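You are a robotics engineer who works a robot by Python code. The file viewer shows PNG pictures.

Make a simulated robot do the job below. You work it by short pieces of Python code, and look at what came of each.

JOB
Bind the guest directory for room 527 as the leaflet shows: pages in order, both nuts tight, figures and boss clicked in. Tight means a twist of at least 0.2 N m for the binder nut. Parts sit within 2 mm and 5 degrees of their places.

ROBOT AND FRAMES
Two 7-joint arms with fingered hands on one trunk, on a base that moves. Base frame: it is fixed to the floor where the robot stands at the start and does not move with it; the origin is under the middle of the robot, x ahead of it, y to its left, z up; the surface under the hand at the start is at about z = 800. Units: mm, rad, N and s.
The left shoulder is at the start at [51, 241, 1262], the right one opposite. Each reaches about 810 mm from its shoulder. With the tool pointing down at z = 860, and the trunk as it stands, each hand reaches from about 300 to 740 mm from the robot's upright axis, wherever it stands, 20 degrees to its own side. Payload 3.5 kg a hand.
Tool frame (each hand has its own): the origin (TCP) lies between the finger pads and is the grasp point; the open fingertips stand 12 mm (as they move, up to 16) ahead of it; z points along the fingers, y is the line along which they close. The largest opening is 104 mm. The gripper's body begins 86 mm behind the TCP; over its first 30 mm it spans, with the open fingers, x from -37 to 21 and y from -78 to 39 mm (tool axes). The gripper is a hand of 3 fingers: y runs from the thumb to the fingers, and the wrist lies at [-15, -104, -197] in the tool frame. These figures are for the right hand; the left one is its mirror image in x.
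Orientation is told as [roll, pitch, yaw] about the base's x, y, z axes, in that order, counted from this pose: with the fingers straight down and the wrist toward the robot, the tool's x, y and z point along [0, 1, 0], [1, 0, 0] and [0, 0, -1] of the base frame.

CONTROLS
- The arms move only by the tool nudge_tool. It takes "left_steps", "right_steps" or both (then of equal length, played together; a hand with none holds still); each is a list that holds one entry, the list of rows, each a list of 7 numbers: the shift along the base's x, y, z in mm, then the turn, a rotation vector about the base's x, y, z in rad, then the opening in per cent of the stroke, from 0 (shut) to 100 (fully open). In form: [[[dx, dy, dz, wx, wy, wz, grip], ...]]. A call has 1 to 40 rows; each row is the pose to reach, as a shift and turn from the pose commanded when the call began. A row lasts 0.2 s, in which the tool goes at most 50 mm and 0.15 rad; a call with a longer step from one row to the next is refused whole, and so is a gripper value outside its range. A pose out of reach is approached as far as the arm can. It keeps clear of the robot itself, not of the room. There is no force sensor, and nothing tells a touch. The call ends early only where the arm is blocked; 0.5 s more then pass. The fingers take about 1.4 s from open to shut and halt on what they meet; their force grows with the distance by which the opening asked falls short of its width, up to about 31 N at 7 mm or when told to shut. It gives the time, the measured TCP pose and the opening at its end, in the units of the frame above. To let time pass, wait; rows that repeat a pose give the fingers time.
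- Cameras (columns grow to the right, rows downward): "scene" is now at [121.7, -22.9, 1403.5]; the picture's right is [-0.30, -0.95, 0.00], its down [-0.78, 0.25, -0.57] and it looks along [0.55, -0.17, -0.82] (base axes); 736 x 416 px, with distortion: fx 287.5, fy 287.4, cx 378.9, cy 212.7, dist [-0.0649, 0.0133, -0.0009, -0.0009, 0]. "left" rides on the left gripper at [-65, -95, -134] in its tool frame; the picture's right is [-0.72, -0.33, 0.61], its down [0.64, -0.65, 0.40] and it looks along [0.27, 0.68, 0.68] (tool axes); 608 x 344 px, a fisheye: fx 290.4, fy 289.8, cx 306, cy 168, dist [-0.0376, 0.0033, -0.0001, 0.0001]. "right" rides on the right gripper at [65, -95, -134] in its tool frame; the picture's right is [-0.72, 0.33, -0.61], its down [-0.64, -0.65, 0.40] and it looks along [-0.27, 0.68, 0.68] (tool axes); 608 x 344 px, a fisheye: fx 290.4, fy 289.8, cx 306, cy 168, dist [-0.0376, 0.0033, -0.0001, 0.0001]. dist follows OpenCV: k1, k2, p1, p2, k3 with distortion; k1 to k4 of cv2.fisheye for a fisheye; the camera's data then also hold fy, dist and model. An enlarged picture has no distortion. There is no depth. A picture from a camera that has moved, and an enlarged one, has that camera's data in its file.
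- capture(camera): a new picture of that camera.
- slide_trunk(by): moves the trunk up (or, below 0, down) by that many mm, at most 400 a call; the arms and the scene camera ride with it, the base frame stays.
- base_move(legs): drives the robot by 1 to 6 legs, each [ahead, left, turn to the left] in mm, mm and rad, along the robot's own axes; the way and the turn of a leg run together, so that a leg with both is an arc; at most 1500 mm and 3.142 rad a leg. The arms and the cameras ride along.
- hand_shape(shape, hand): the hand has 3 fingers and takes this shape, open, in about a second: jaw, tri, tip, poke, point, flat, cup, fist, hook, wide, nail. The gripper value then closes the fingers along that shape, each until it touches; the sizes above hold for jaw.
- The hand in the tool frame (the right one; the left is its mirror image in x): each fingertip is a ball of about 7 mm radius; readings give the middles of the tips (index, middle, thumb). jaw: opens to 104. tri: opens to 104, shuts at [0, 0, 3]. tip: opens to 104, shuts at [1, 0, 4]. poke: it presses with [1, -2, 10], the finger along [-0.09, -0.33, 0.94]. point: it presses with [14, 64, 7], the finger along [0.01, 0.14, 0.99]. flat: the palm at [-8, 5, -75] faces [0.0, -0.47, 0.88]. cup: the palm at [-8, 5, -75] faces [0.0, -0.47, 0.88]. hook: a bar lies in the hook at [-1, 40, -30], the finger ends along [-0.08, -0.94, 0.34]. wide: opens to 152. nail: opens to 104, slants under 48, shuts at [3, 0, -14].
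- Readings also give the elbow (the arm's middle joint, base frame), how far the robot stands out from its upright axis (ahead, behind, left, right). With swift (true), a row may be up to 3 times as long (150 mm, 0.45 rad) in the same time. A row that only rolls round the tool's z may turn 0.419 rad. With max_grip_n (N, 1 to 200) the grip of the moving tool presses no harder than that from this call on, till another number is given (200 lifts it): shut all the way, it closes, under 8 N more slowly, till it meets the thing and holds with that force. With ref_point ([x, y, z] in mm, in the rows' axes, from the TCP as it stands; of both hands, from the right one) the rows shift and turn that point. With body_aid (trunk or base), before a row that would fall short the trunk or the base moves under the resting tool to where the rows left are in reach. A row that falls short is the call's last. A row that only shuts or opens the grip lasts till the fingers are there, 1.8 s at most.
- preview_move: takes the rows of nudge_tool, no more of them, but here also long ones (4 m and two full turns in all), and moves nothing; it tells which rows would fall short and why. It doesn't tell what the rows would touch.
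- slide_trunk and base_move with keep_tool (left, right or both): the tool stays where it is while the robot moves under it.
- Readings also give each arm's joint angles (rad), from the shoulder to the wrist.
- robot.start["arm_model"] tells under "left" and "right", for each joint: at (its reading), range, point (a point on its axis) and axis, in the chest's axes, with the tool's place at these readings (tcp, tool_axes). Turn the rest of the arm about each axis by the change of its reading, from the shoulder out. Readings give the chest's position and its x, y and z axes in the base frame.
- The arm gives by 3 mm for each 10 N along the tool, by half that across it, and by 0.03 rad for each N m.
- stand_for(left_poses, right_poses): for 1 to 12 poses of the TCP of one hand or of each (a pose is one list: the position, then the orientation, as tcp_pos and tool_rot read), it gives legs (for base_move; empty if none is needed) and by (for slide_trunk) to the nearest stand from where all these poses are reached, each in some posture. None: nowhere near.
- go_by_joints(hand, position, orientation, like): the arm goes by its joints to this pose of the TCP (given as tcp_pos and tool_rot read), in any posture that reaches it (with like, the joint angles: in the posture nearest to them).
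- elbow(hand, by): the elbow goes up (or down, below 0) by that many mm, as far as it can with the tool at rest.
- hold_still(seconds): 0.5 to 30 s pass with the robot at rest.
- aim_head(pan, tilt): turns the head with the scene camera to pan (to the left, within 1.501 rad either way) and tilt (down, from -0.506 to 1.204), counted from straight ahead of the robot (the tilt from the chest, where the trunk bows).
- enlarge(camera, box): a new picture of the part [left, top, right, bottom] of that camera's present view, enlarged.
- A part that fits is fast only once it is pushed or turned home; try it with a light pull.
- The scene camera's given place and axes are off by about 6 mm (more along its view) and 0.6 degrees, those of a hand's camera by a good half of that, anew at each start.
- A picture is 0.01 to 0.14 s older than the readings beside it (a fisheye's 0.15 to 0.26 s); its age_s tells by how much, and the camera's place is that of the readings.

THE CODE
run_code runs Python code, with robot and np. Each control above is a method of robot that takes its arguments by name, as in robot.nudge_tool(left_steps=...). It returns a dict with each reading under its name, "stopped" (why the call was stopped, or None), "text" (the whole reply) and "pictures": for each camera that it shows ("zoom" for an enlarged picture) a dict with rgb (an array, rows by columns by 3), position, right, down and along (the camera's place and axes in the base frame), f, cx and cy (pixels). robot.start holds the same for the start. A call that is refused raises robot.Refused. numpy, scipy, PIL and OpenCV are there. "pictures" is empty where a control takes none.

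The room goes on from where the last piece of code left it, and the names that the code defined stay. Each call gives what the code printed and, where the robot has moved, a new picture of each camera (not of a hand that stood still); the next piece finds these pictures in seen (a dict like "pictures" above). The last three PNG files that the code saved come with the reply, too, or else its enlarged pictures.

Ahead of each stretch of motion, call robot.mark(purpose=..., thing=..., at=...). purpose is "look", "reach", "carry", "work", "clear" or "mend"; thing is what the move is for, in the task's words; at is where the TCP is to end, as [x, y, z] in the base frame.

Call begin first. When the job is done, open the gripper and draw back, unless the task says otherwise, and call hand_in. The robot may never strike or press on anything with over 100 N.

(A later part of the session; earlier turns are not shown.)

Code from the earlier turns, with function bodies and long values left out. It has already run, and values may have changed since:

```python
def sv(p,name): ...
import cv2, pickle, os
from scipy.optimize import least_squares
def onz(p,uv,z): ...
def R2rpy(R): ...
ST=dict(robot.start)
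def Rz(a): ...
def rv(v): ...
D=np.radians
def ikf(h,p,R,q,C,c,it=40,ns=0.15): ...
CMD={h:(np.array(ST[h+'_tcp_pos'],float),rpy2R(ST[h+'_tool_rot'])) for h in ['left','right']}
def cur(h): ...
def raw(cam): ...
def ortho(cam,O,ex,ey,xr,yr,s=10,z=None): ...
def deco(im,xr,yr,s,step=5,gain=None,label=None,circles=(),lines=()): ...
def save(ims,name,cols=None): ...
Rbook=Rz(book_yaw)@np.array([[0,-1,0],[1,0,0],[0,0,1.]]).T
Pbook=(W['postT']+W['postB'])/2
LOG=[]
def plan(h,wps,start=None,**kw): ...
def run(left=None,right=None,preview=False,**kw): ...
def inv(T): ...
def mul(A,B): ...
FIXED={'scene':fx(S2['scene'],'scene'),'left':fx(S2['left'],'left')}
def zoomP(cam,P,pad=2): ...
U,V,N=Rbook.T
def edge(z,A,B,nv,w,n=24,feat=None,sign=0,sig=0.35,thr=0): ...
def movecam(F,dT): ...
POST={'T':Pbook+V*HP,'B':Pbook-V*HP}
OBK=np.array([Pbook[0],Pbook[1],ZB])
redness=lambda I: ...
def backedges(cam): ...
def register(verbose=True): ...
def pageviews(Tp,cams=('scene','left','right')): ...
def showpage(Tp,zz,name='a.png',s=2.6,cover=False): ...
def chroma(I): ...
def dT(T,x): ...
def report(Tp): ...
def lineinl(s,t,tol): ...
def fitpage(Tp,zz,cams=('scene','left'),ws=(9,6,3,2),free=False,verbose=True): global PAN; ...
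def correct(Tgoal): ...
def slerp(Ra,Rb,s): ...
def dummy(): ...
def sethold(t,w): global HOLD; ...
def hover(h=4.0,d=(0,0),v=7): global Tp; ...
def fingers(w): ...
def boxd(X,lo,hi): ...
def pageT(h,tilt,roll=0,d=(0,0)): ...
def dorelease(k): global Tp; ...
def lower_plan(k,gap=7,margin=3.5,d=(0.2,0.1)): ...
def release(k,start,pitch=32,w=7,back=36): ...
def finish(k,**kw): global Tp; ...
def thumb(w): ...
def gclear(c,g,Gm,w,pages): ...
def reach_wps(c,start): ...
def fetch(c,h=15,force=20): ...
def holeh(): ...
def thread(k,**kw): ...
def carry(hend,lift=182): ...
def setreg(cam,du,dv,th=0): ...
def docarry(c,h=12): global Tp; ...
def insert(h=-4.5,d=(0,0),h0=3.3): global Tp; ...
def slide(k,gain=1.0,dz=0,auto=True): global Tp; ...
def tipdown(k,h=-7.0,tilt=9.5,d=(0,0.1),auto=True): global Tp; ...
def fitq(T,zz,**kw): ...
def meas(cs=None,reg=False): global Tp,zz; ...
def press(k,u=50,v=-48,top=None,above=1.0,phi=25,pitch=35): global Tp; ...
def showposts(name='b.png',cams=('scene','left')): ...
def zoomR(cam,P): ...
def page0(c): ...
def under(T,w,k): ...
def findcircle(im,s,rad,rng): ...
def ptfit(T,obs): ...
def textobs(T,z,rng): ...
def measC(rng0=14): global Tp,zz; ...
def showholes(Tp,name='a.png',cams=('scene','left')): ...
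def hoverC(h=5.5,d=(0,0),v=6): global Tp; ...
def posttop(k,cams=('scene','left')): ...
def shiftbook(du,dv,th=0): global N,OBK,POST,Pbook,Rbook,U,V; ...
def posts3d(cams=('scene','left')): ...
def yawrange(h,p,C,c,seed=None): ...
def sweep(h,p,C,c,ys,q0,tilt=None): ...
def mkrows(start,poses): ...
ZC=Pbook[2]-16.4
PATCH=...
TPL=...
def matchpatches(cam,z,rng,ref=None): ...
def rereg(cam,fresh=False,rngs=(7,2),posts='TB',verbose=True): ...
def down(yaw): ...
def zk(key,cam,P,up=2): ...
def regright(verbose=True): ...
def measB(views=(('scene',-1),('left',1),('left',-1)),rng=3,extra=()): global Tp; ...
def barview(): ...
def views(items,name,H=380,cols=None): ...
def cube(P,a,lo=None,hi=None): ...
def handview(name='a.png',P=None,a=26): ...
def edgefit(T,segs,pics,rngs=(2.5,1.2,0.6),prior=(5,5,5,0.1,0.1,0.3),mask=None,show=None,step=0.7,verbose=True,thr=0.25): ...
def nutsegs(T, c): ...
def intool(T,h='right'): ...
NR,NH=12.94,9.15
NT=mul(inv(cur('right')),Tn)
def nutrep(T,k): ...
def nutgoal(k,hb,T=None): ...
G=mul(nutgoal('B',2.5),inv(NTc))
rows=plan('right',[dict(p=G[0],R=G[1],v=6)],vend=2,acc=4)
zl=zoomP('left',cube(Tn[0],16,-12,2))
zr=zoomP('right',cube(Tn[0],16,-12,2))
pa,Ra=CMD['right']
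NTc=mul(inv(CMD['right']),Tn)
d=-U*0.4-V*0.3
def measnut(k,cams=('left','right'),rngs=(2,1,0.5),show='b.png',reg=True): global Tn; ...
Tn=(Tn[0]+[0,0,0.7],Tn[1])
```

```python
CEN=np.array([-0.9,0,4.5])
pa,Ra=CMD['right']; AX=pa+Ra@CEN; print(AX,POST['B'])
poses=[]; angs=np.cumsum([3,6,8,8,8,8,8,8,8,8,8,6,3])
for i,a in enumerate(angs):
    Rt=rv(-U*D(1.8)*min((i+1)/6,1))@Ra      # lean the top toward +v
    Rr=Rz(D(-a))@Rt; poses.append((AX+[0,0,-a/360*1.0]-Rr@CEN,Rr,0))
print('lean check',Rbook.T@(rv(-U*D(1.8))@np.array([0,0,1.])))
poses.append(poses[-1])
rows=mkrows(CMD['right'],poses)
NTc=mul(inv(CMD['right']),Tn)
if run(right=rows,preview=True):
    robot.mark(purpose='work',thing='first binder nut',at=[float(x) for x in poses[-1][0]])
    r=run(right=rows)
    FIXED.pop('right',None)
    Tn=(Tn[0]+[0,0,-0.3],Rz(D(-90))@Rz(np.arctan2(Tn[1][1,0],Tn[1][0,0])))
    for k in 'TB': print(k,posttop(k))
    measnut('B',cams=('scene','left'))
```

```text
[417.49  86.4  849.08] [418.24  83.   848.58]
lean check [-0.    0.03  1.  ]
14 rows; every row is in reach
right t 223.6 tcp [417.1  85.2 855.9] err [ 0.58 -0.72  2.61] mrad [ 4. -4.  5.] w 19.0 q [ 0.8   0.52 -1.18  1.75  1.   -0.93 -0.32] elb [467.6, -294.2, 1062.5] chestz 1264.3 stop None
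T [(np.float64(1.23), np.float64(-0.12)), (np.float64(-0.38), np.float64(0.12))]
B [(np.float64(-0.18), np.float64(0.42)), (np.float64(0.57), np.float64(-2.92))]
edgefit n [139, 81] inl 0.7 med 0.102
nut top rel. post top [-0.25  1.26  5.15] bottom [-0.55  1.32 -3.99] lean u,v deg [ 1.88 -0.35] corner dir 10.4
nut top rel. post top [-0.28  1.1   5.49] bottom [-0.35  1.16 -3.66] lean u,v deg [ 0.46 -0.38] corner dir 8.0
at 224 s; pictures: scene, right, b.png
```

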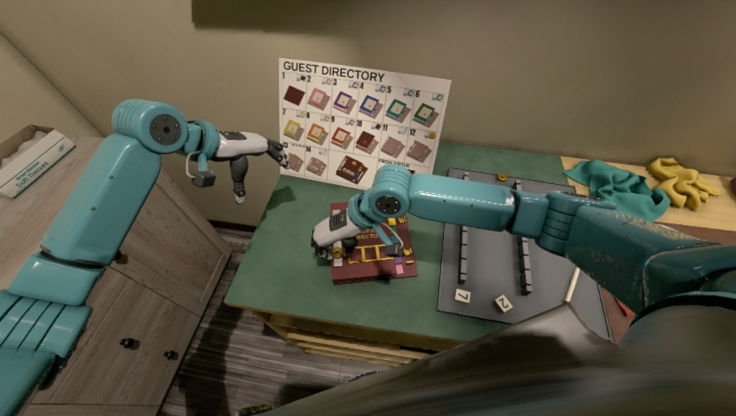

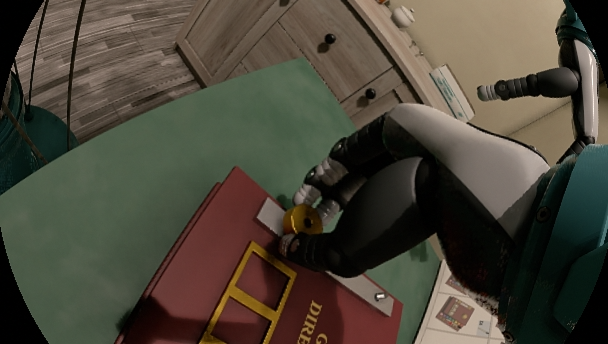

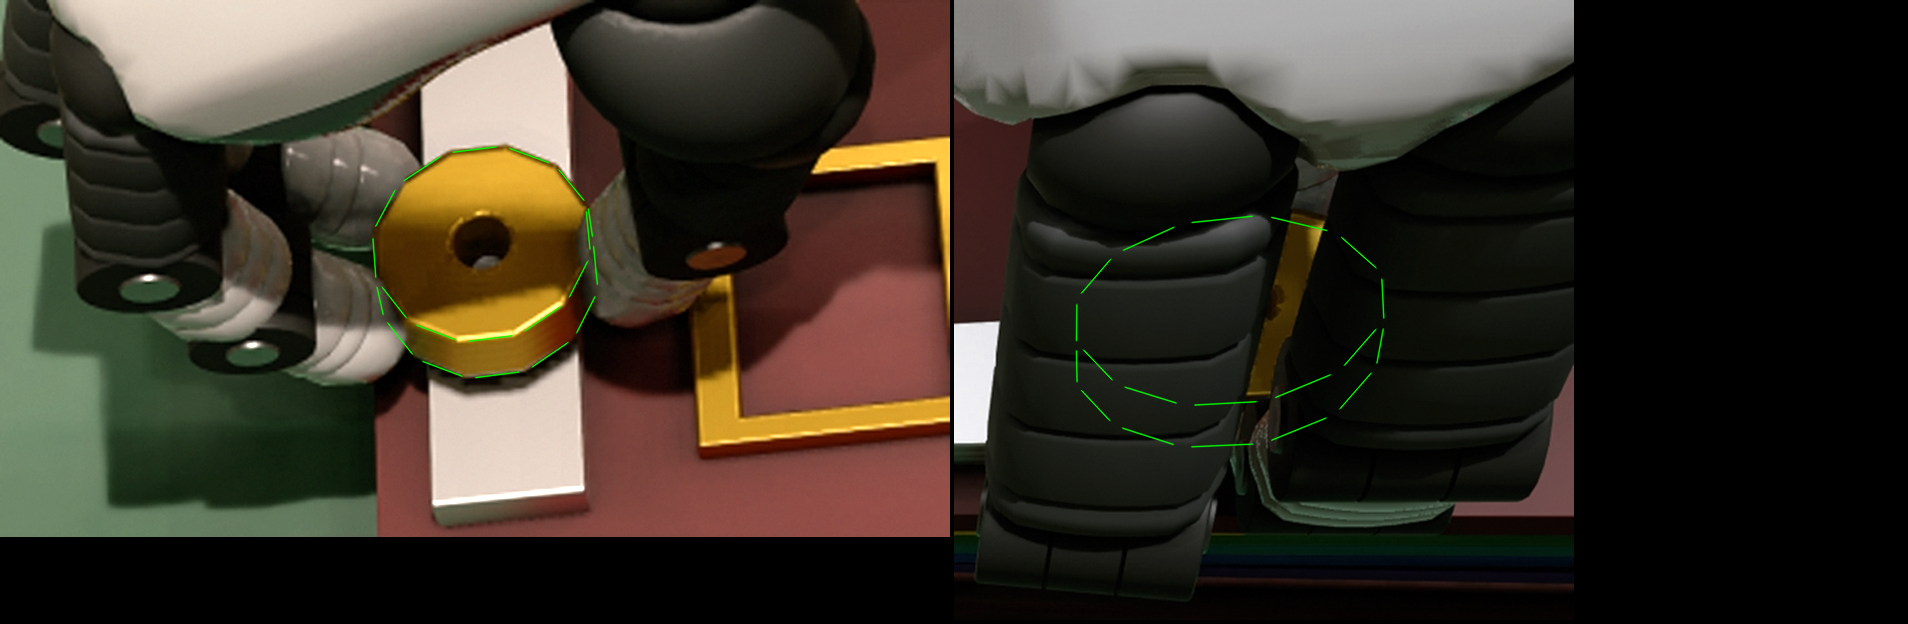

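```python
def nutscene(k,name='a.png',h=7.0):
    O=POST[k]+[0,0,h]; z=zoomP('scene',cube(O,16,-20,2))
    im=ortho('scene',O,U,V,(-18,18),(-30,16),18,z)
    x,y=findcircle(ortho('scene',O,U,V,(-18,18),(-18,18),18,z),18,12.55,5)
    d=O-z['position']; d=d@Rbook/-d[2]
    print('top face centre',round(x,2),round(y,2),'-> height of nut top over post top',round(h+y/d[1],2),'u left over',round(x-d[0]*y/d[1],2))
    return deco(im,(-18,18),(-30,16),18,2,circles=[(x,y,12.55),(x,y,3.1),(-h*d[0],-h*d[1],2.0,(255,0,0))])
im1=nutscene('B')
z=zoomR('right',cube(POST['B'],19,-14,9)); im=cv2.resize(z['rgb'],(828,828),interpolation=cv2.INTER_CUBIC)
save([im1,im],'a.png')
rereg('scene',rngs=(3,),posts='')
```

```text
top face centre -0.03 0.42 -> height of nut top over post top 7.79 u left over 0.05
scene 2 shift [0.12 0.46] corr [-0.6   0.77  0.  ] [0.1  0.9  3.86] res [0.02 0.07]
at 224 s; pictures: a.png
```

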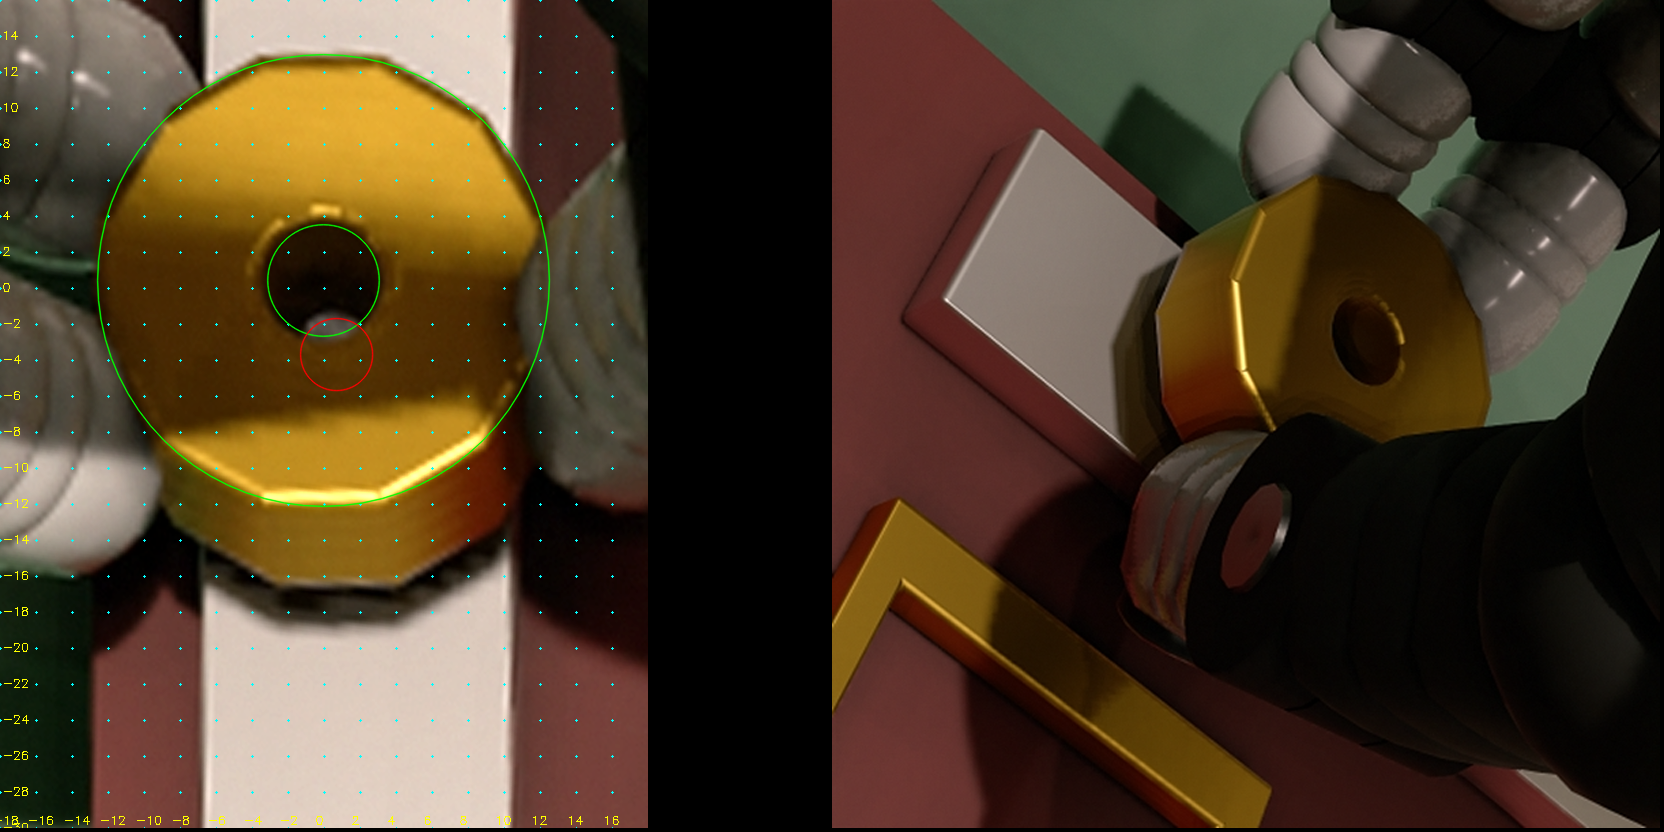

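```python
pa,Ra=CMD['right']; AX=pa+Ra@CEN
poses=[]; angs=np.cumsum([4,8,8.4,8.4,8.4,8.4,8.4,8.4,8.4,8.4,8.4,8.4,8.4,8.4,5,2.2]); print(angs[-1])
for i,a in enumerate(angs):
    Rr=Rz(D(-a))@Ra; poses.append((AX+[0,0,-a/360*1.0]-Rr@CEN,Rr,0))
poses.append(poses[-1])
rows=mkrows(CMD['right'],poses)
if run(right=rows,preview=True):
    robot.mark(purpose='work',thing='first binder nut',at=[float(x) for x in poses[-1][0]])
    r=run(right=rows)
    print(ST['right_fingertips'],ST["right joints allow a turn about the tool's z of"])
    Tn=(POST['B']+[0,0,6.6],Rz(D(8)))
    measnut('B',cams=('left',))
    z=zoomR('right',cube(POST['B'],19,-14,9)); save([cv2.resize(z['rgb'],(828,828),interpolation=cv2.INTER_CUBIC)],'a.png')
```

```text
120.00000000000003
17 rows; every row is in reach
right t 227.2 tcp [417.5  87.6 855.1] err [-0.06  0.11  2.15] mrad [-3.  0.  3.] w 19.6 q [ 0.56 -0.07 -1.05  1.54 -0.31 -2.    1.63] elb [337.7, -175.1, 1003.6] chestz 1264.4 stop None
[[6.5, 16.2, 2.5], [-10.6, 15.6, 4.2], [-0.5, -17.5, 2.5]] [0.0, -4.712]
edgefit n [126] inl 0.69 med 0.088
nut top rel. post top [-0.05  0.35  5.96] bottom [-0.49  0.23 -3.18] lean u,v deg [2.71 0.72] corner dir 7.8
at 227 s; pictures: scene, right, b.png, a.png
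```

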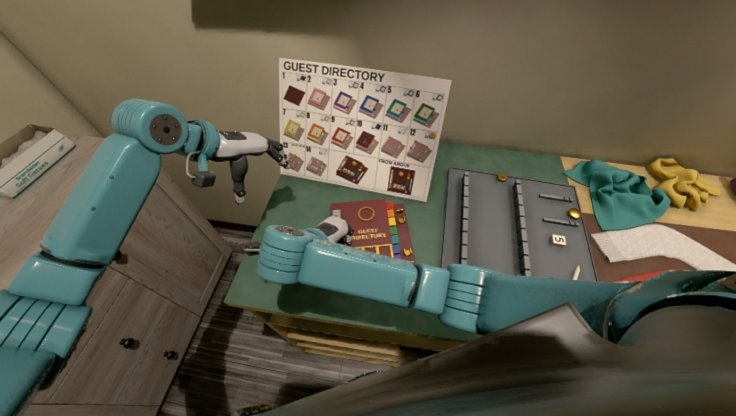

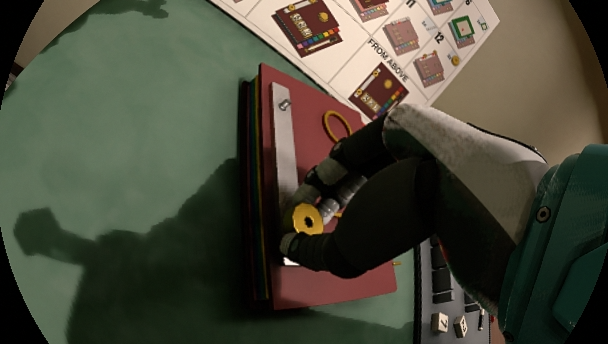

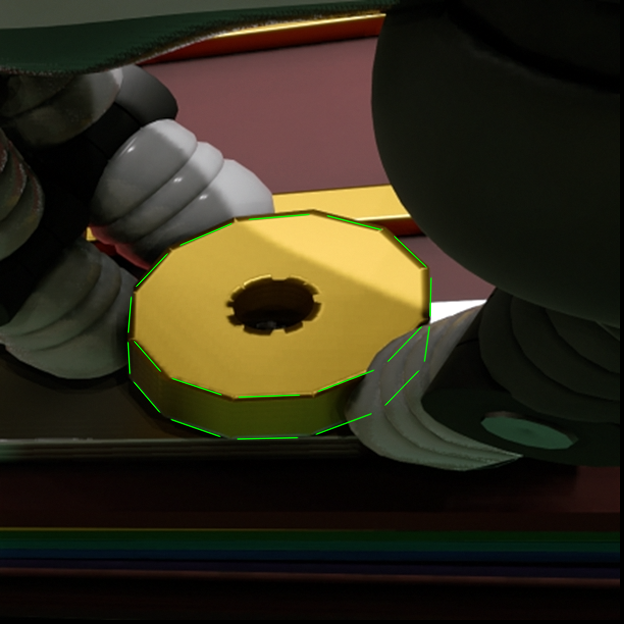

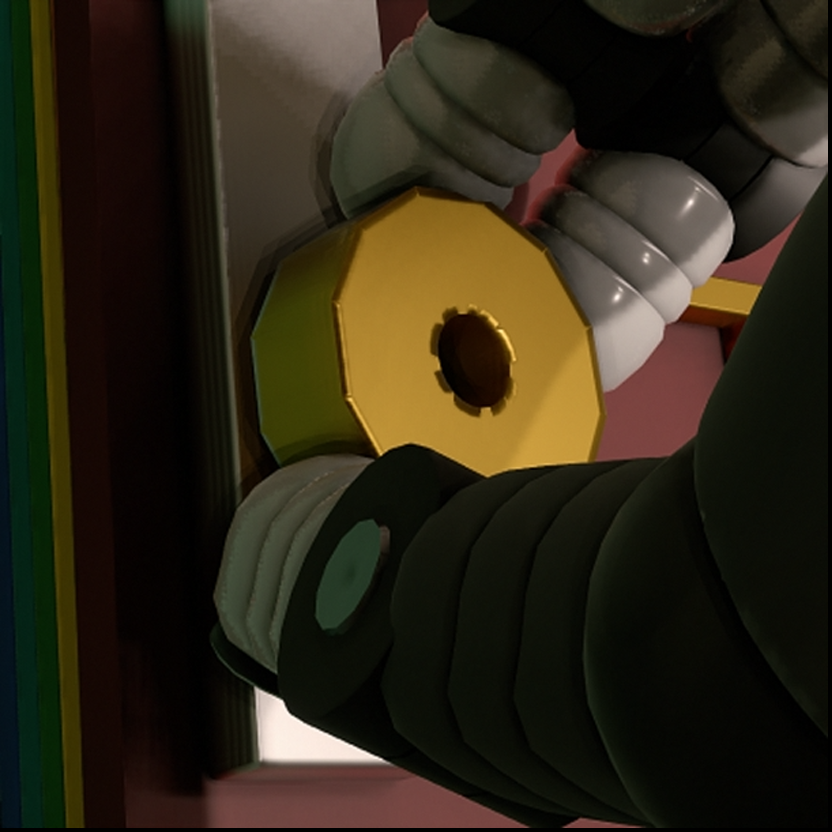

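```python
F=FIXED['scene']
for nm,px,zz in (('leaf BL',(279.5,173),806),('leaf BR',(428,202.5),806),('table NL',(224,303),801),('table L far',(277,178),801)):
    P=onz(F,np.array([px],float),zz)[0]; print(nm,P,(P-Pbook)@Rbook)
Rl=down(-80)@rv([D(-30),0,0]); BALL=np.array([-1.6,0.3,3.4])
cpt=np.array([Pbook[0],Pbook[1],ZC])+Rbook@[-1,86,7]
pl=cpt-Rl@BALL; print(pl,np.degrees(R2rpy(Rl)))
pa,Ra=CMD['left']; print(pa,np.degrees(R2rpy(Ra)))
rowsL=plan('left',[dict(p=pl+[0,10,60],R=Rl,r=30),dict(p=pl+[0,0,12],R=Rl,v=16)])
run(left=rowsL,preview=True)
C=np.array(ST['chest axes']).T; c=np.array(ST['chest position'])
q,e,m,P=ikf('left',pl,Rl,np.array(ST['left_joint angles']),C,c); print(q,e,m); print(P); print(((P-Pbook)@Rbook).round(0))
sv(raw('left'),'a.png')
save([deco(ortho('scene',np.array([Pbook[0],Pbook[1],ZC]),U,V,(-40,100),(30,130),6),(-40,100),(30,130),6,10)],'b.png')
```

```text
leaf BL [630.44 345.66 806.  ] [-159.68  247.63  -42.58]
leaf BR [642.97 -80.29 806.  ] [237.73  93.81 -42.58]
table NL [258.35 290.45 801.  ] [-253.26 -116.7   -47.58]
table L far [614.88 347.07 801.  ] [-167.01  233.84  -47.58]
[544.32 138.89 841.97] [ -0. -30. -80.]
[472.7 252.8 974.6] [  0.06   0.06 -20.05]
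13 rows; left hand would fall short: row 8, 9, 10, 11, 12, 13 (row 8: the arm is stretched; short by 11.0 mm and 0.087 rad; the last pose is in reach with the trunk moved by -250.0 mm; with body_aid the robot looks for a place from which the rows are in reach)
[ 1.   -0.08 -0.64  0.43  1.57 -1.48 -1.87] 84.87205988425451 0.32048407788206995
[[   5.42   44.4  1262.7 ]
 [ -32.58   99.58 1262.7 ]
 [  30.28  133.97 1207.52]
 [ 197.39  207.55 1097.61]
 [ 270.12  240.2  1048.56]
 [ 446.09  286.77  996.63]
 [ 456.51  238.85  971.84]]
[[-125. -445.  414.]
 [-190. -459.  414.]
 [-198. -388.  359.]
 [-201. -205.  249.]
 [-202. -125.  200.]
 [-177.   55.  148.]
 [-129.   46.  123.]]
at 227 s; pictures: scene, a.png, b.png
```

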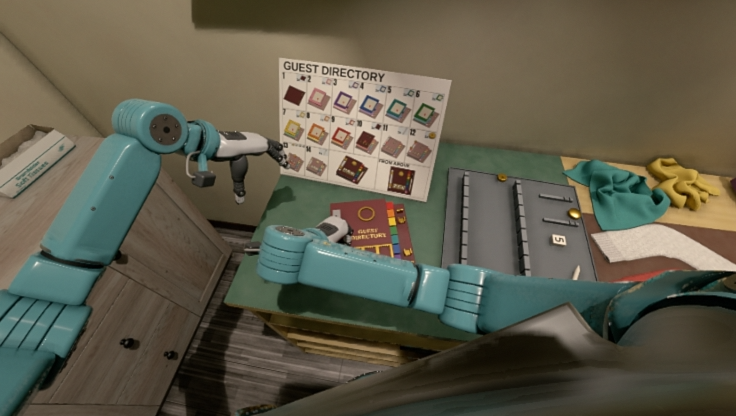

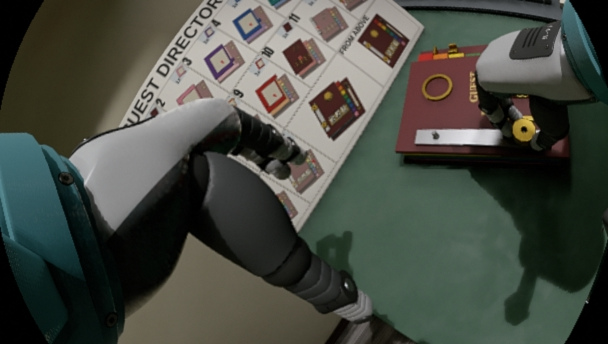

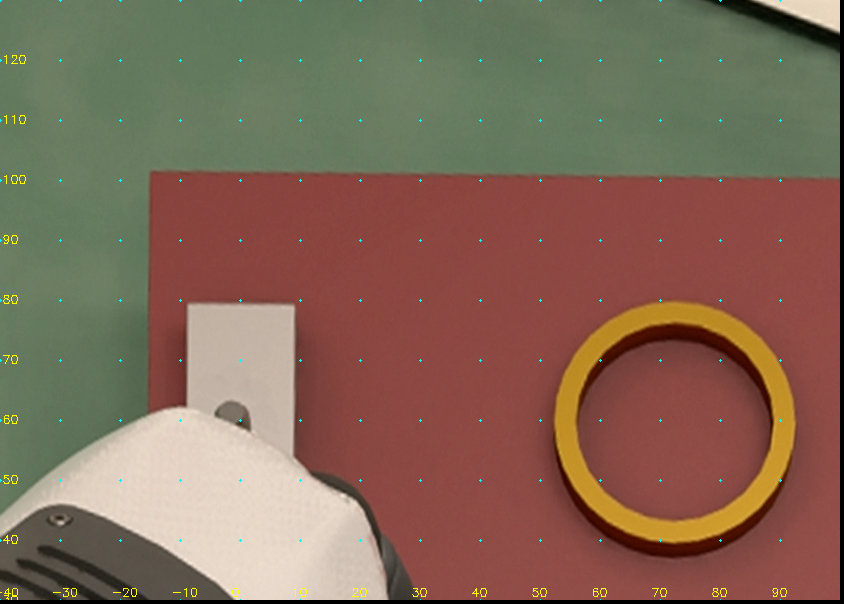

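```python
HS=np.array([[6,17,3,7],[-11,17,3,7],[6,31,-12,10],[-11,31,-12,10],[8,43,-36,11],[-13,43,-36,11],[10,32,-72,14],[-14,32,-72,14],[0,-18,3,7],[0,-33,-12,10],[0,-47,-48,15],[0,-52,-90,24],[-5,10,-92,30],[-8,-20,-115,33],[-10,-55,-148,36],[-15,-104,-197,48],[65,-95,-134,28],[35,-100,-165,16]],float)
HP_=np.array([[1,0,3,7],[2,8,-20,9],[4,18,-45,11],[-12,28,-45,13],[10,26,-75,15],[-14,26,-75,15],[0,-30,-35,14],[0,-40,-60,17],[0,-50,-95,24],[-5,10,-92,30],[-8,-20,-115,33],[-10,-55,-148,36],[-15,-104,-197,48],[65,-95,-134,28],[35,-100,-165,16]],float)
def spheres(h,p,R,P,M):
    M=M.copy()
    if h=='left': M[:,0]*=-1
    S=[np.c_[p+M[:,:3]@R.T,M[:,3]]]
    for a,b in ((P[1],P[3]),(P[3],P[4]),(P[4],P[5]),(P[5],P[6])): S.append(np.c_[np.linspace(a,b,6),np.full(6,45.)])
    return np.vstack(S)
def clear(A,B): return (np.linalg.norm(A[:,None,:3]-B[None,:,:3],axis=2)-A[:,None,3]-B[None,:,3]).min()
CC=np.array(ST['chest axes']).T; cc=np.array(ST['chest position'])
def rsweep(p,ys,q):
    out={}
    for y in ys:
        q,e,m,P=ikf('right',p,down(y),q,CC,cc,it=25)
        if e<2: out[y]=spheres('right',p,down(y),P,HS)
    return out
SB=rsweep(np.array([417.5,86.4,849.]),range(-10,261,15),np.array(ST['right_joint angles'])); print(list(SB))
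def lsearch(S,uvs,yaws,tilts,sides=(0,),ylims=(200,230,260)):
    for (a,b) in uvs:
      for yw in yaws:
        for t in tilts:
          for sd in sides:
            Rl=down(yw)@rv([D(-t),0,0])@rv([0,D(sd),0]); pl=np.array([Pbook[0],Pbook[1],ZC])+Rbook@[a,b,7]-Rl@BALL
            q,e,m,P=ikf('left',pl,Rl,np.array(ST['left_joint angles']),CC,cc,it=30)
            if e<1.5:
                L=spheres('left',pl,Rl,P,HP_); cl={y:clear(L,s) for y,s in S.items()}
                print((a,b),yw,t,sd,'margin',round(m,2),'q4',round(q[3],2),'clear',[round(min(v for y,v in cl.items() if y<=yl)) for yl in ylims],'worst at',min(cl,key=cl.get),'low',round((L[6:,2]-L[6:,3]).min()))
lsearch(SB,[(-2,88)],(-80,-65,-50,-35),(0,15,30,45),(-15,0,15))
```

```text
[-10, 5, 20, 35, 50, 65, 80, 95, 110, 125, 140, 155, 170, 185, 200, 215, 230, 245, 260]
(-2, 88) -65 0 15 margin 0.36 q4 0.74 clear [-26, -53, -63] worst at 260 low 863
(-2, 88) -65 15 15 margin 0.36 q4 0.63 clear [0, -8, -24] worst at 260 low 854
(-2, 88) -50 0 0 margin 0.16 q4 0.26 clear [-10, -41, -63] worst at 260 low 864
(-2, 88) -50 0 15 margin 0.44 q4 0.96 clear [-40, -66, -84] worst at 245 low 863
(-2, 88) -50 15 0 margin 0.28 q4 0.42 clear [11, 0, -22] worst at 260 low 854
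(-2, 88) -50 15 15 margin 0.5 q4 0.99 clear [-9, -27, -37] worst at 260 low 854
(-2, 88) -50 30 15 margin 0.44 q4 0.88 clear [10, 6, -3] worst at 260 low 843
(-2, 88) -50 45 15 margin 0.29 q4 0.54 clear [22, 13, 13] worst at 260 low 826
(-2, 88) -35 0 0 margin 0.36 q4 0.76 clear [-22, -59, -68] worst at 260 low 864
(-2, 88) -35 0 15 margin 0.46 q4 1.08 clear [-54, -82, -82] worst at 230 low 863
(-2, 88) -35 15 0 margin 0.47 q4 0.91 clear [1, -19, -33] worst at 260 low 854
(-2, 88) -35 15 15 margin 0.57 q4 1.19 clear [-24, -45, -59] worst at 260 low 854
(-2, 88) -35 30 0 margin 0.44 q4 0.87 clear [11, 10, -4] worst at 260 low 843
(-2, 88) -35 30 15 margin 0.59 q4 1.16 clear [-15, -15, -15] worst at 260 low 843
(-2, 88) -35 45 0 margin 0.3 q4 0.61 clear [23, 21, 12] worst at 260 low 831
(-2, 88) -35 45 15 margin 0.34 q4 0.98 clear [7, 0, -2] worst at 245 low 826
at 227 s; pictures: none, as the robot has not moved
```

```python
def ease(total,vmax=22.,acc=9.):
    for n in range(1,40):
        v=np.minimum(np.minimum(acc*(np.arange(n)+1),acc*(n-np.arange(n))),vmax)
        if v.sum()>=abs(total): return np.cumsum(v*total/v.sum())
AXB=np.array([417.5,86.4,0.])
def at(ax,z): return np.array([ax[0],ax[1],z])
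pa,Ra=CMD['right']; print(pa,np.degrees(R2rpy(Ra)))
OPEN=35
zc=852.6
poses=[(pa,Ra,OPEN),(at(AXB,zc),down(-3),OPEN)]+[(at(AXB,zc),down(-3+a),OPEN) for a in ease(203)]
rows=mkrows(CMD['right'],poses); print(len(rows))
robot.mark(purpose='work',thing='first binder nut',at=[float(x) for x in at(AXB,zc)])
r=run(right=rows)
Tn=(POST['B']+[0,0,6.2],Rz(D(8))); measnut('B',cams=('left',))
print(posttop('T',('left',)))
```

```text
[417.56  87.49 852.95] [ -2.36  -1.58 -10.02]
13
right t 231.1 tcp [417.3  85.2 852.4] err [-0.2 -1.2 -0.2] mrad [ 3. 10.  3.] w 36.2 q [ 1.19  0.02 -1.48  0.83  1.74 -1.64 -2.1 ] elb [449.6, -127.3, 1130.2] chestz 1263.9 stop None
edgefit n [138] inl 0.9 med 0.036
nut top rel. post top [0.29 0.13 6.59] bottom [ 0.1   0.16 -2.56] lean u,v deg [ 1.23 -0.22] corner dir 9.2
[(np.float64(0.12), np.float64(0.02))]
at 231 s; pictures: scene, right, b.png
```

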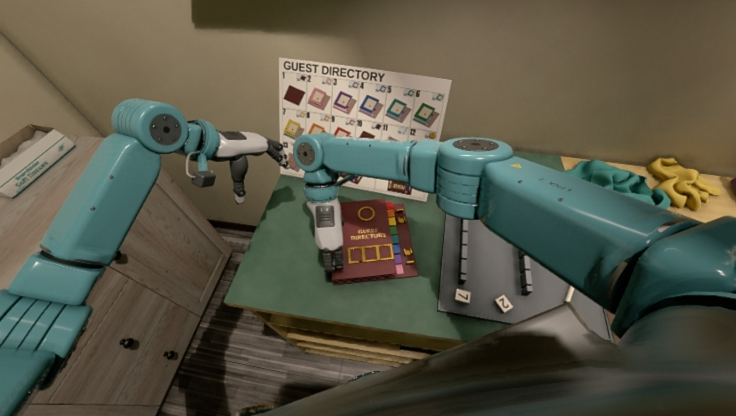

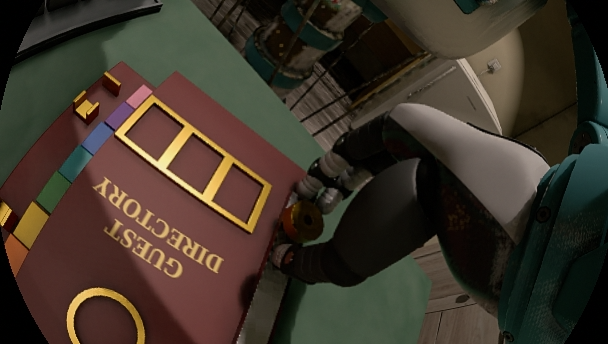

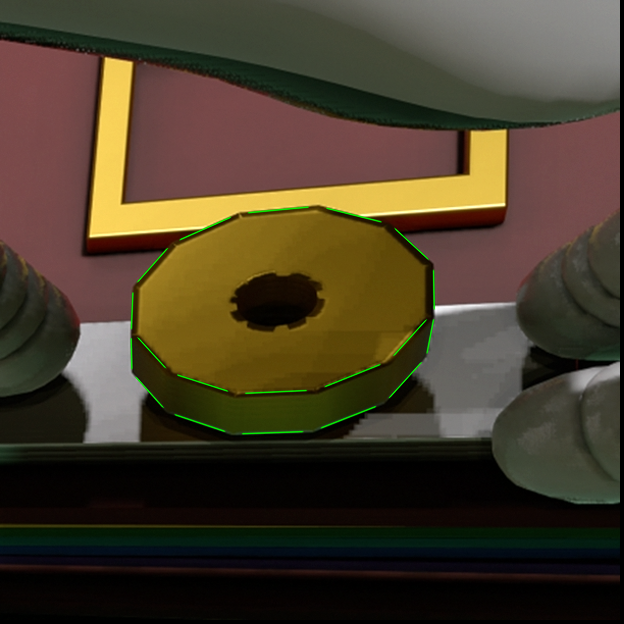

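```python
def cycle(ax,zg,press,y0=200,y1=-10,back=True,zn=None,force=8,vmax=22.,op=OPEN,yb=None):
    yb=y0 if yb is None else yb
    P=[(at(ax,zg),down(y0),0),(at(ax,zg-press),down(y0-4),0)]+[(at(ax,zg-press),down(y0-4+a),0) for a in ease(y1-y0+4,vmax)]
    if back:
        zn=zg if zn is None else zn
        P+=[(at(ax,zg-press),down(y1),op),(at(ax,zn),down(y1+7),op)]+[(at(ax,zn),down(y1+7+a),op) for a in ease(yb-y1-7,23.5,10)]
    return run(right=mkrows(CMD['right'],P),max_grip_n=force)
def nutleft(k,h0,show='b.png',cam='left'):
    global Tn
    best=None; z=zoomP(cam,cube(POST[k]+[0,0,h0],16,-12,2))
    O=POST[k]+[0,0,h0]; im=ortho(cam,O,U,V,(-18,18),(-18,18),14,z); x,y=findcircle(im,14,12.6,4)
    Tn=edgefit((O+U*x+V*y,Rz(np.arctan2(Tn[1][1,0],Tn[1][0,0]))),nutsegs,[z],rngs=(1.2,0.6,0.4),prior=(5,5,5,0.03,0.03,0.5),show=show); nutrep(Tn,k)
    d=(Tn[0]-z['position'])@Rbook; d/=-d[2]; e=(Tn[0]-POST[k])@Rbook; a=e[:2]+d[:2]*e[2]; h=a@d[:2]/(d[:2]@d[:2])
    print('height if centred',round(h,2),'across',np.round(a-h*d[:2],2)); return h
nutleft('B',6.6,None)
r=cycle(AXB,852.6,1.3,force=10,zn=852.2)
print(posttop('T',('left',))); nutleft('B',6.3)
```

```text
edgefit n [136] inl 0.93 med 0.043
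nut top rel. post top [0.26 0.13 6.65] bottom [ 0.07  0.17 -2.5 ] lean u,v deg [ 1.22 -0.23] corner dir 9.4
height if centred 7.08 across [0.   0.13]
right t 238.8 tcp [417.8  85.7 851.4] err [ 0.3 -0.7 -0.8] mrad [ -3.   2. -17.] w 38.7 q [ 1.21  0.03 -1.53  0.84  1.79 -1.61 -2.09] elb [455.7, -125.2, 1132.3] chestz 1264.5 stop None
[(np.float64(-1.23), np.float64(-2.72))]
edgefit n [65] inl 0.8 med 0.08
nut top rel. post top [ 9.18  1.86 -4.94] bottom [ 10.22   1.87 -14.03] lean u,v deg [-6.5  -0.05] corner dir 14.9
height if centred 10.16 across [0.   1.87]
at 239 s; pictures: scene, b.png
```

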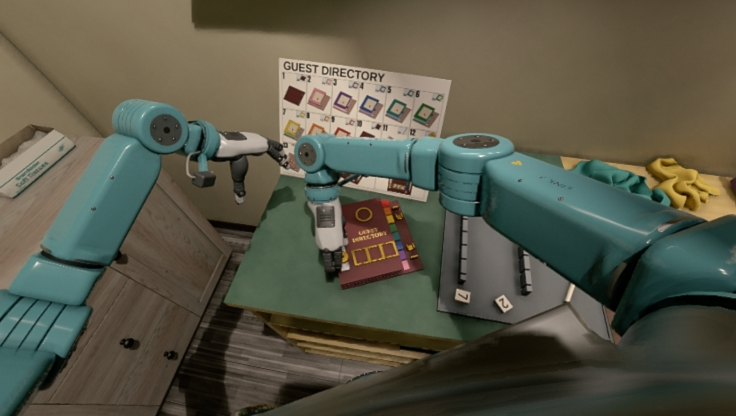

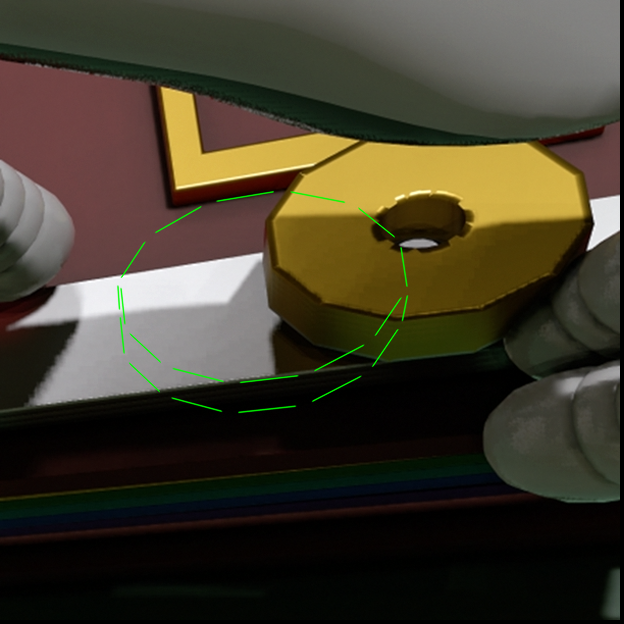

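```python
def bookfit(cams=('scene','left'),rngs=(6,2.5),posts='T'):
    for rng in rngs:
        obs=[]
        for cam in cams:
            z=zoomP(cam,[OBK+Rbook@[a,b,28] for a in(-20,130) for b in(-105,0,105)]); obs+=matchpatches(cam,z,rng,cam if cam in TPL else 'left')
        if len(obs)<2: print('too few',len(obs)); return
        A=np.array([(o[0]-Pbook)@Rbook for o in obs])[:,:2]; B=np.array([(o[1]-Pbook)@Rbook for o in obs])[:,:2]; w=np.array([o[2] for o in obs])
        s=least_squares(lambda x:((A@Rz(x[2]/100)[:2,:2].T+x[:2]-B)*w[:,None]).ravel(),np.zeros(3),loss='soft_l1',f_scale=0.3)
        shiftbook(s.x[0],s.x[1],s.x[2]/100); print(len(obs),'du,dv,deg',s.x[:2],round(np.degrees(s.x[2]/100),2),'res',np.linalg.norm(s.fun.reshape(-1,2),axis=1)/w)
    print('Pbook',Pbook,'yaw',round(np.degrees(np.arctan2(V[1],V[0])),2),'B',POST['B'],'T',POST['T'])
print(PATCH)
def booktop(cams=('scene','left'),name='a.png',s=4):
    fr=[[(22.3,-69.5),(120.3,-69.5),(120.3,-32.1),(22.3,-32.1)]]
    save([deco(ortho(c,np.array([Pbook[0],Pbook[1],ZC+4.3]),U,V,(-40,190),(-120,120),s),(-40,190),(-120,120),s,20,label=c,circles=[(72,57.2,16.2),(72,57.2,20)],lines=fr) for c in cams],name)
booktop()
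```

```text
[(50, 0, 0, 18), (92, 0, 0, 18), (72, 57, 4.6, 24), (36, -51, 4.2, 22), (71, -51, 4.6, 22), (102, -51, 5, 20), (-13, 99, -0.1, 7), (119, 99, 1, 7)]
at 239 s; pictures: a.png
```

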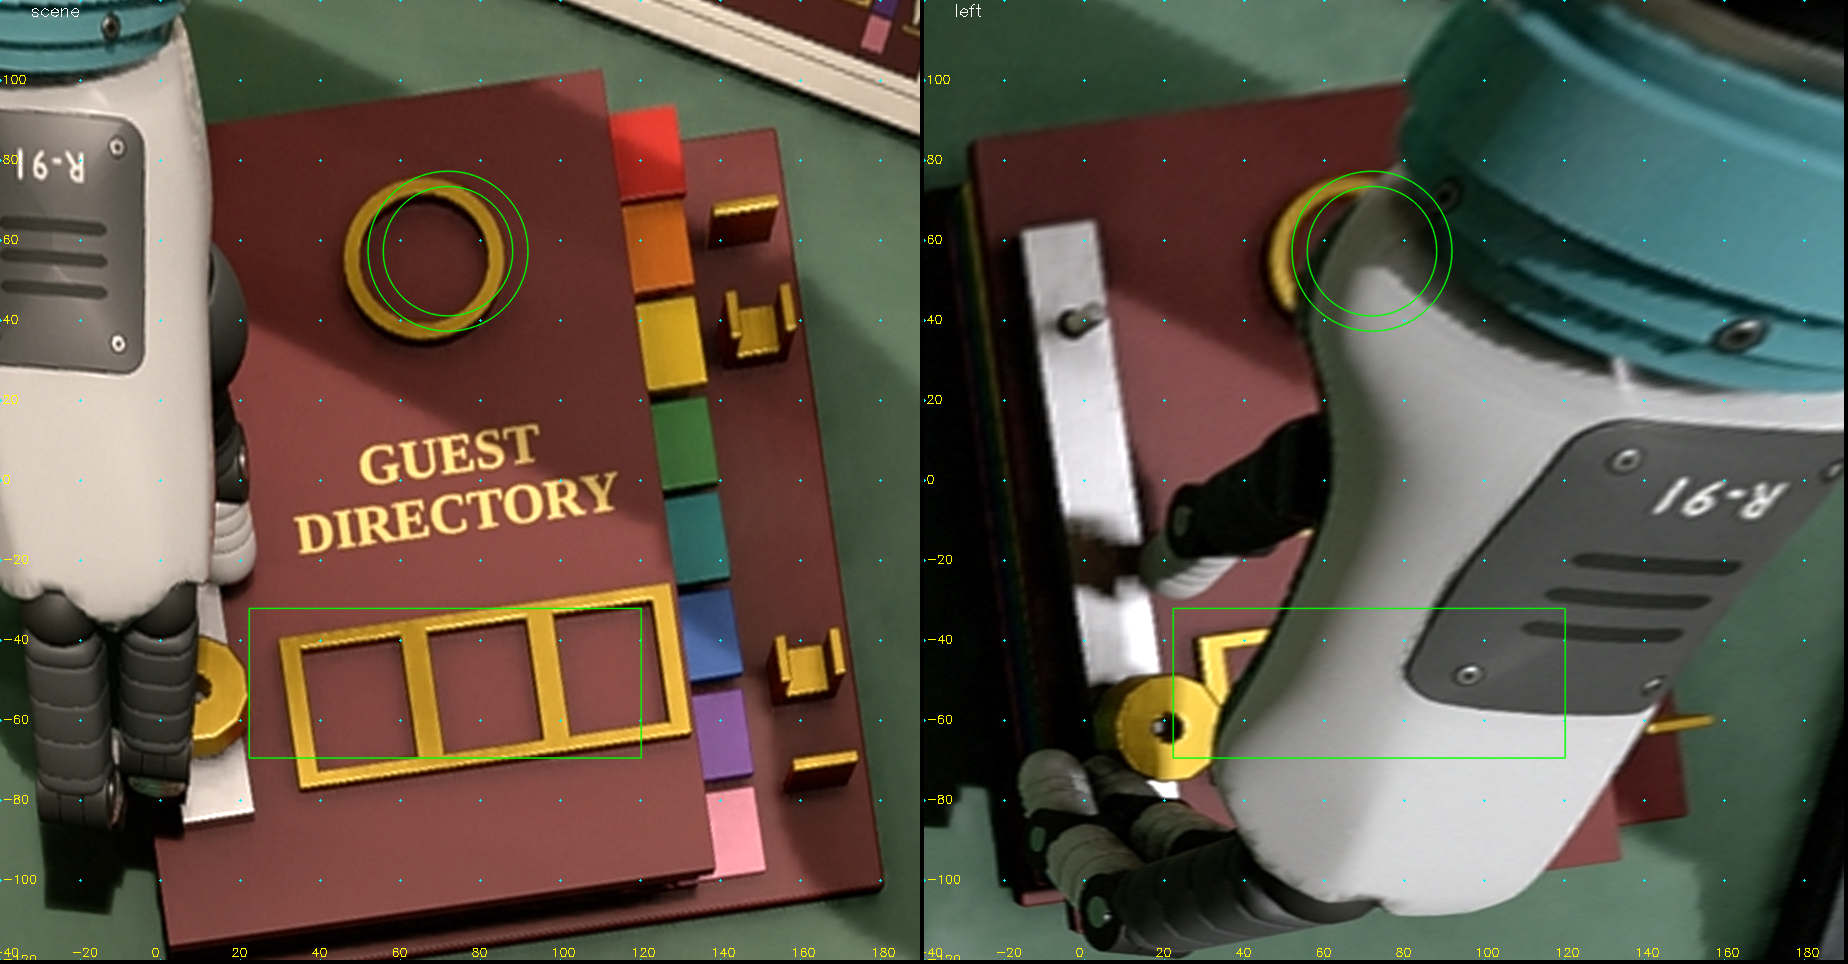

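```python
th=np.arctan2(107,-15)-np.arctan2(108,0.7); t=np.array([73.5,1.8])-Rz(th)[:2,:2]@np.array([71.65,3.2]); print(np.degrees(th),t)
shiftbook(t[0],t[1],th)
bookfit(cams=('scene',),rngs=(4,2))
for k in 'TB': print(k,posttop(k,('left',)))
nutleft('B',5.5,'b.png')
O=POST['B']; save([deco(ortho('left',O,U,V,(-8,10),(-9,9),30),(-8,10),(-9,9),30,2,circles=[(0,0,2)])],'a.png')
print(LOG[-3:])
```

```text
8.351470078930578 [  3.07 -11.77]
7 du,dv,deg [0.19 0.07] 0.2 res [0.15 0.15 0.16 0.11 0.08 0.17 0.34]
7 du,dv,deg [-0. -0.] 0.0 res [0.15 0.14 0.16 0.1  0.09 0.17 0.32]
Pbook [454.72  94.84 848.58] yaw 31.4 B [412.13  68.84 848.58] T [497.31 120.84 848.58]
T [(np.float64(0.32), np.float64(-0.22))]
B [(np.float64(2.42), np.float64(1.18))]
edgefit n [140] inl 0.78 med 0.075
nut top rel. post top [ 0.95 -0.64  2.47] bottom [ 0.54 -0.39 -6.66] lean u,v deg [ 2.61 -1.54] corner dir 14.2
height if centred 4.16 across [-0.09 -0.39]
[('right', array([417.5,  87.6, 855.1]), array([-0.06,  0.11,  2.15]), array([-2.91,  0.14,  2.84])), ('right', array([417.3,  85.2, 852.4]), array([-0.2, -1.2, -0.2]), array([2.89, 9.57, 2.5 ])), ('right', array([417.8,  85.7, 851.4]), array([ 0.3, -0.7, -0.8]), array([ -2.89,   2.16, -17.47]))]
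at 239 s; pictures: b.png, a.png
```

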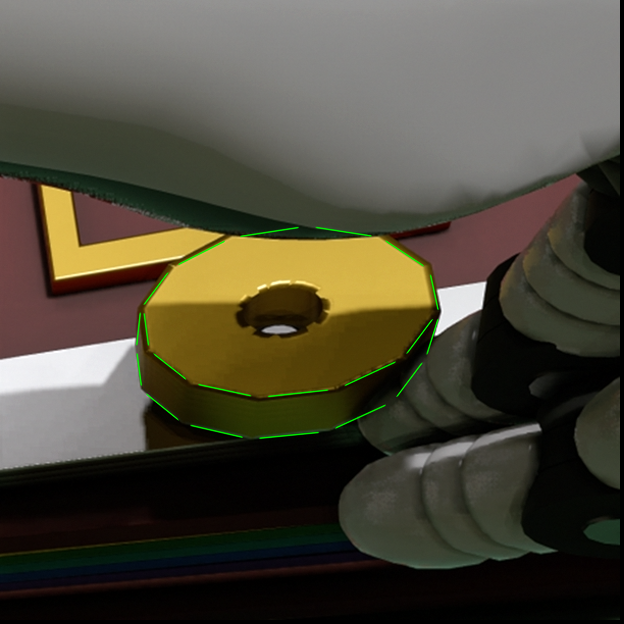

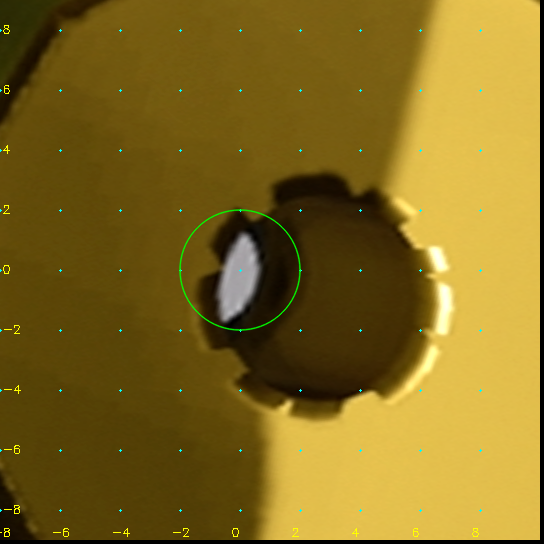

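```python
AXB=np.array([410.9,73.0,0])
robot.mark(purpose='mend',thing='first binder nut',at=[float(x) for x in at(AXB,852.6)])
rows=plan('right',[dict(p=at(AXB,852.6),R=down(200),g=38,v=7)],vend=3,acc=4); rows.append(rows[-1])
r=run(right=rows)
bookfit(cams=('scene',),rngs=(2,))
print(posttop('T',('left',)))
nutleft('B',6,'b.png')
O=POST['B']; z=zoomR('right',cube(POST['B'],19,-14,9))
save([deco(ortho('left',O,U,V,(-8,10),(-9,9),36),(-8,10),(-9,9),36,2,circles=[(0,0,2)]),deco(cv2.resize(z['rgb'],(648,648),interpolation=cv2.INTER_CUBIC),(0,1),(0,1),1,5)],'a.png')
Tr=edgefit(mul(cur('right'),(np.array([-1.5,-1.5,-2.5]),cur('right')[1].T@Tn[1])),nutsegs,[z],rngs=(3,1.5,0.6),prior=(5,5,5,0.03,0.03,0.5)); intool(Tr)
```

```text
right t 240.1 tcp [411.9  72.6 852.3] err [ 1.  -0.4 -0.3] mrad [ 2. -2. -1.] w 39.6 q [ 1.2   0.09 -1.53  0.97  1.78 -1.59 -2.04] elb [463.4, -141.6, 1130.1] chestz 1264.5 stop None
too few 0
[(np.float64(-2.02), np.float64(2.08))]
edgefit n [137] inl 0.94 med 0.044
nut top rel. post top [0.38 1.45 6.88] bottom [ 0.22  1.53 -2.27] lean u,v deg [ 0.98 -0.49] corner dir 29.4
height if centred 6.96 across [0.33 1.46]
edgefit n [139] inl 0.91 med 0.055
in tool [ 1.14 -0.78 -3.38] tilt(deg) about tool x,y [-0.73  1.98] corner dir -0.9
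at 240 s; pictures: scene, right, b.png, a.png
```

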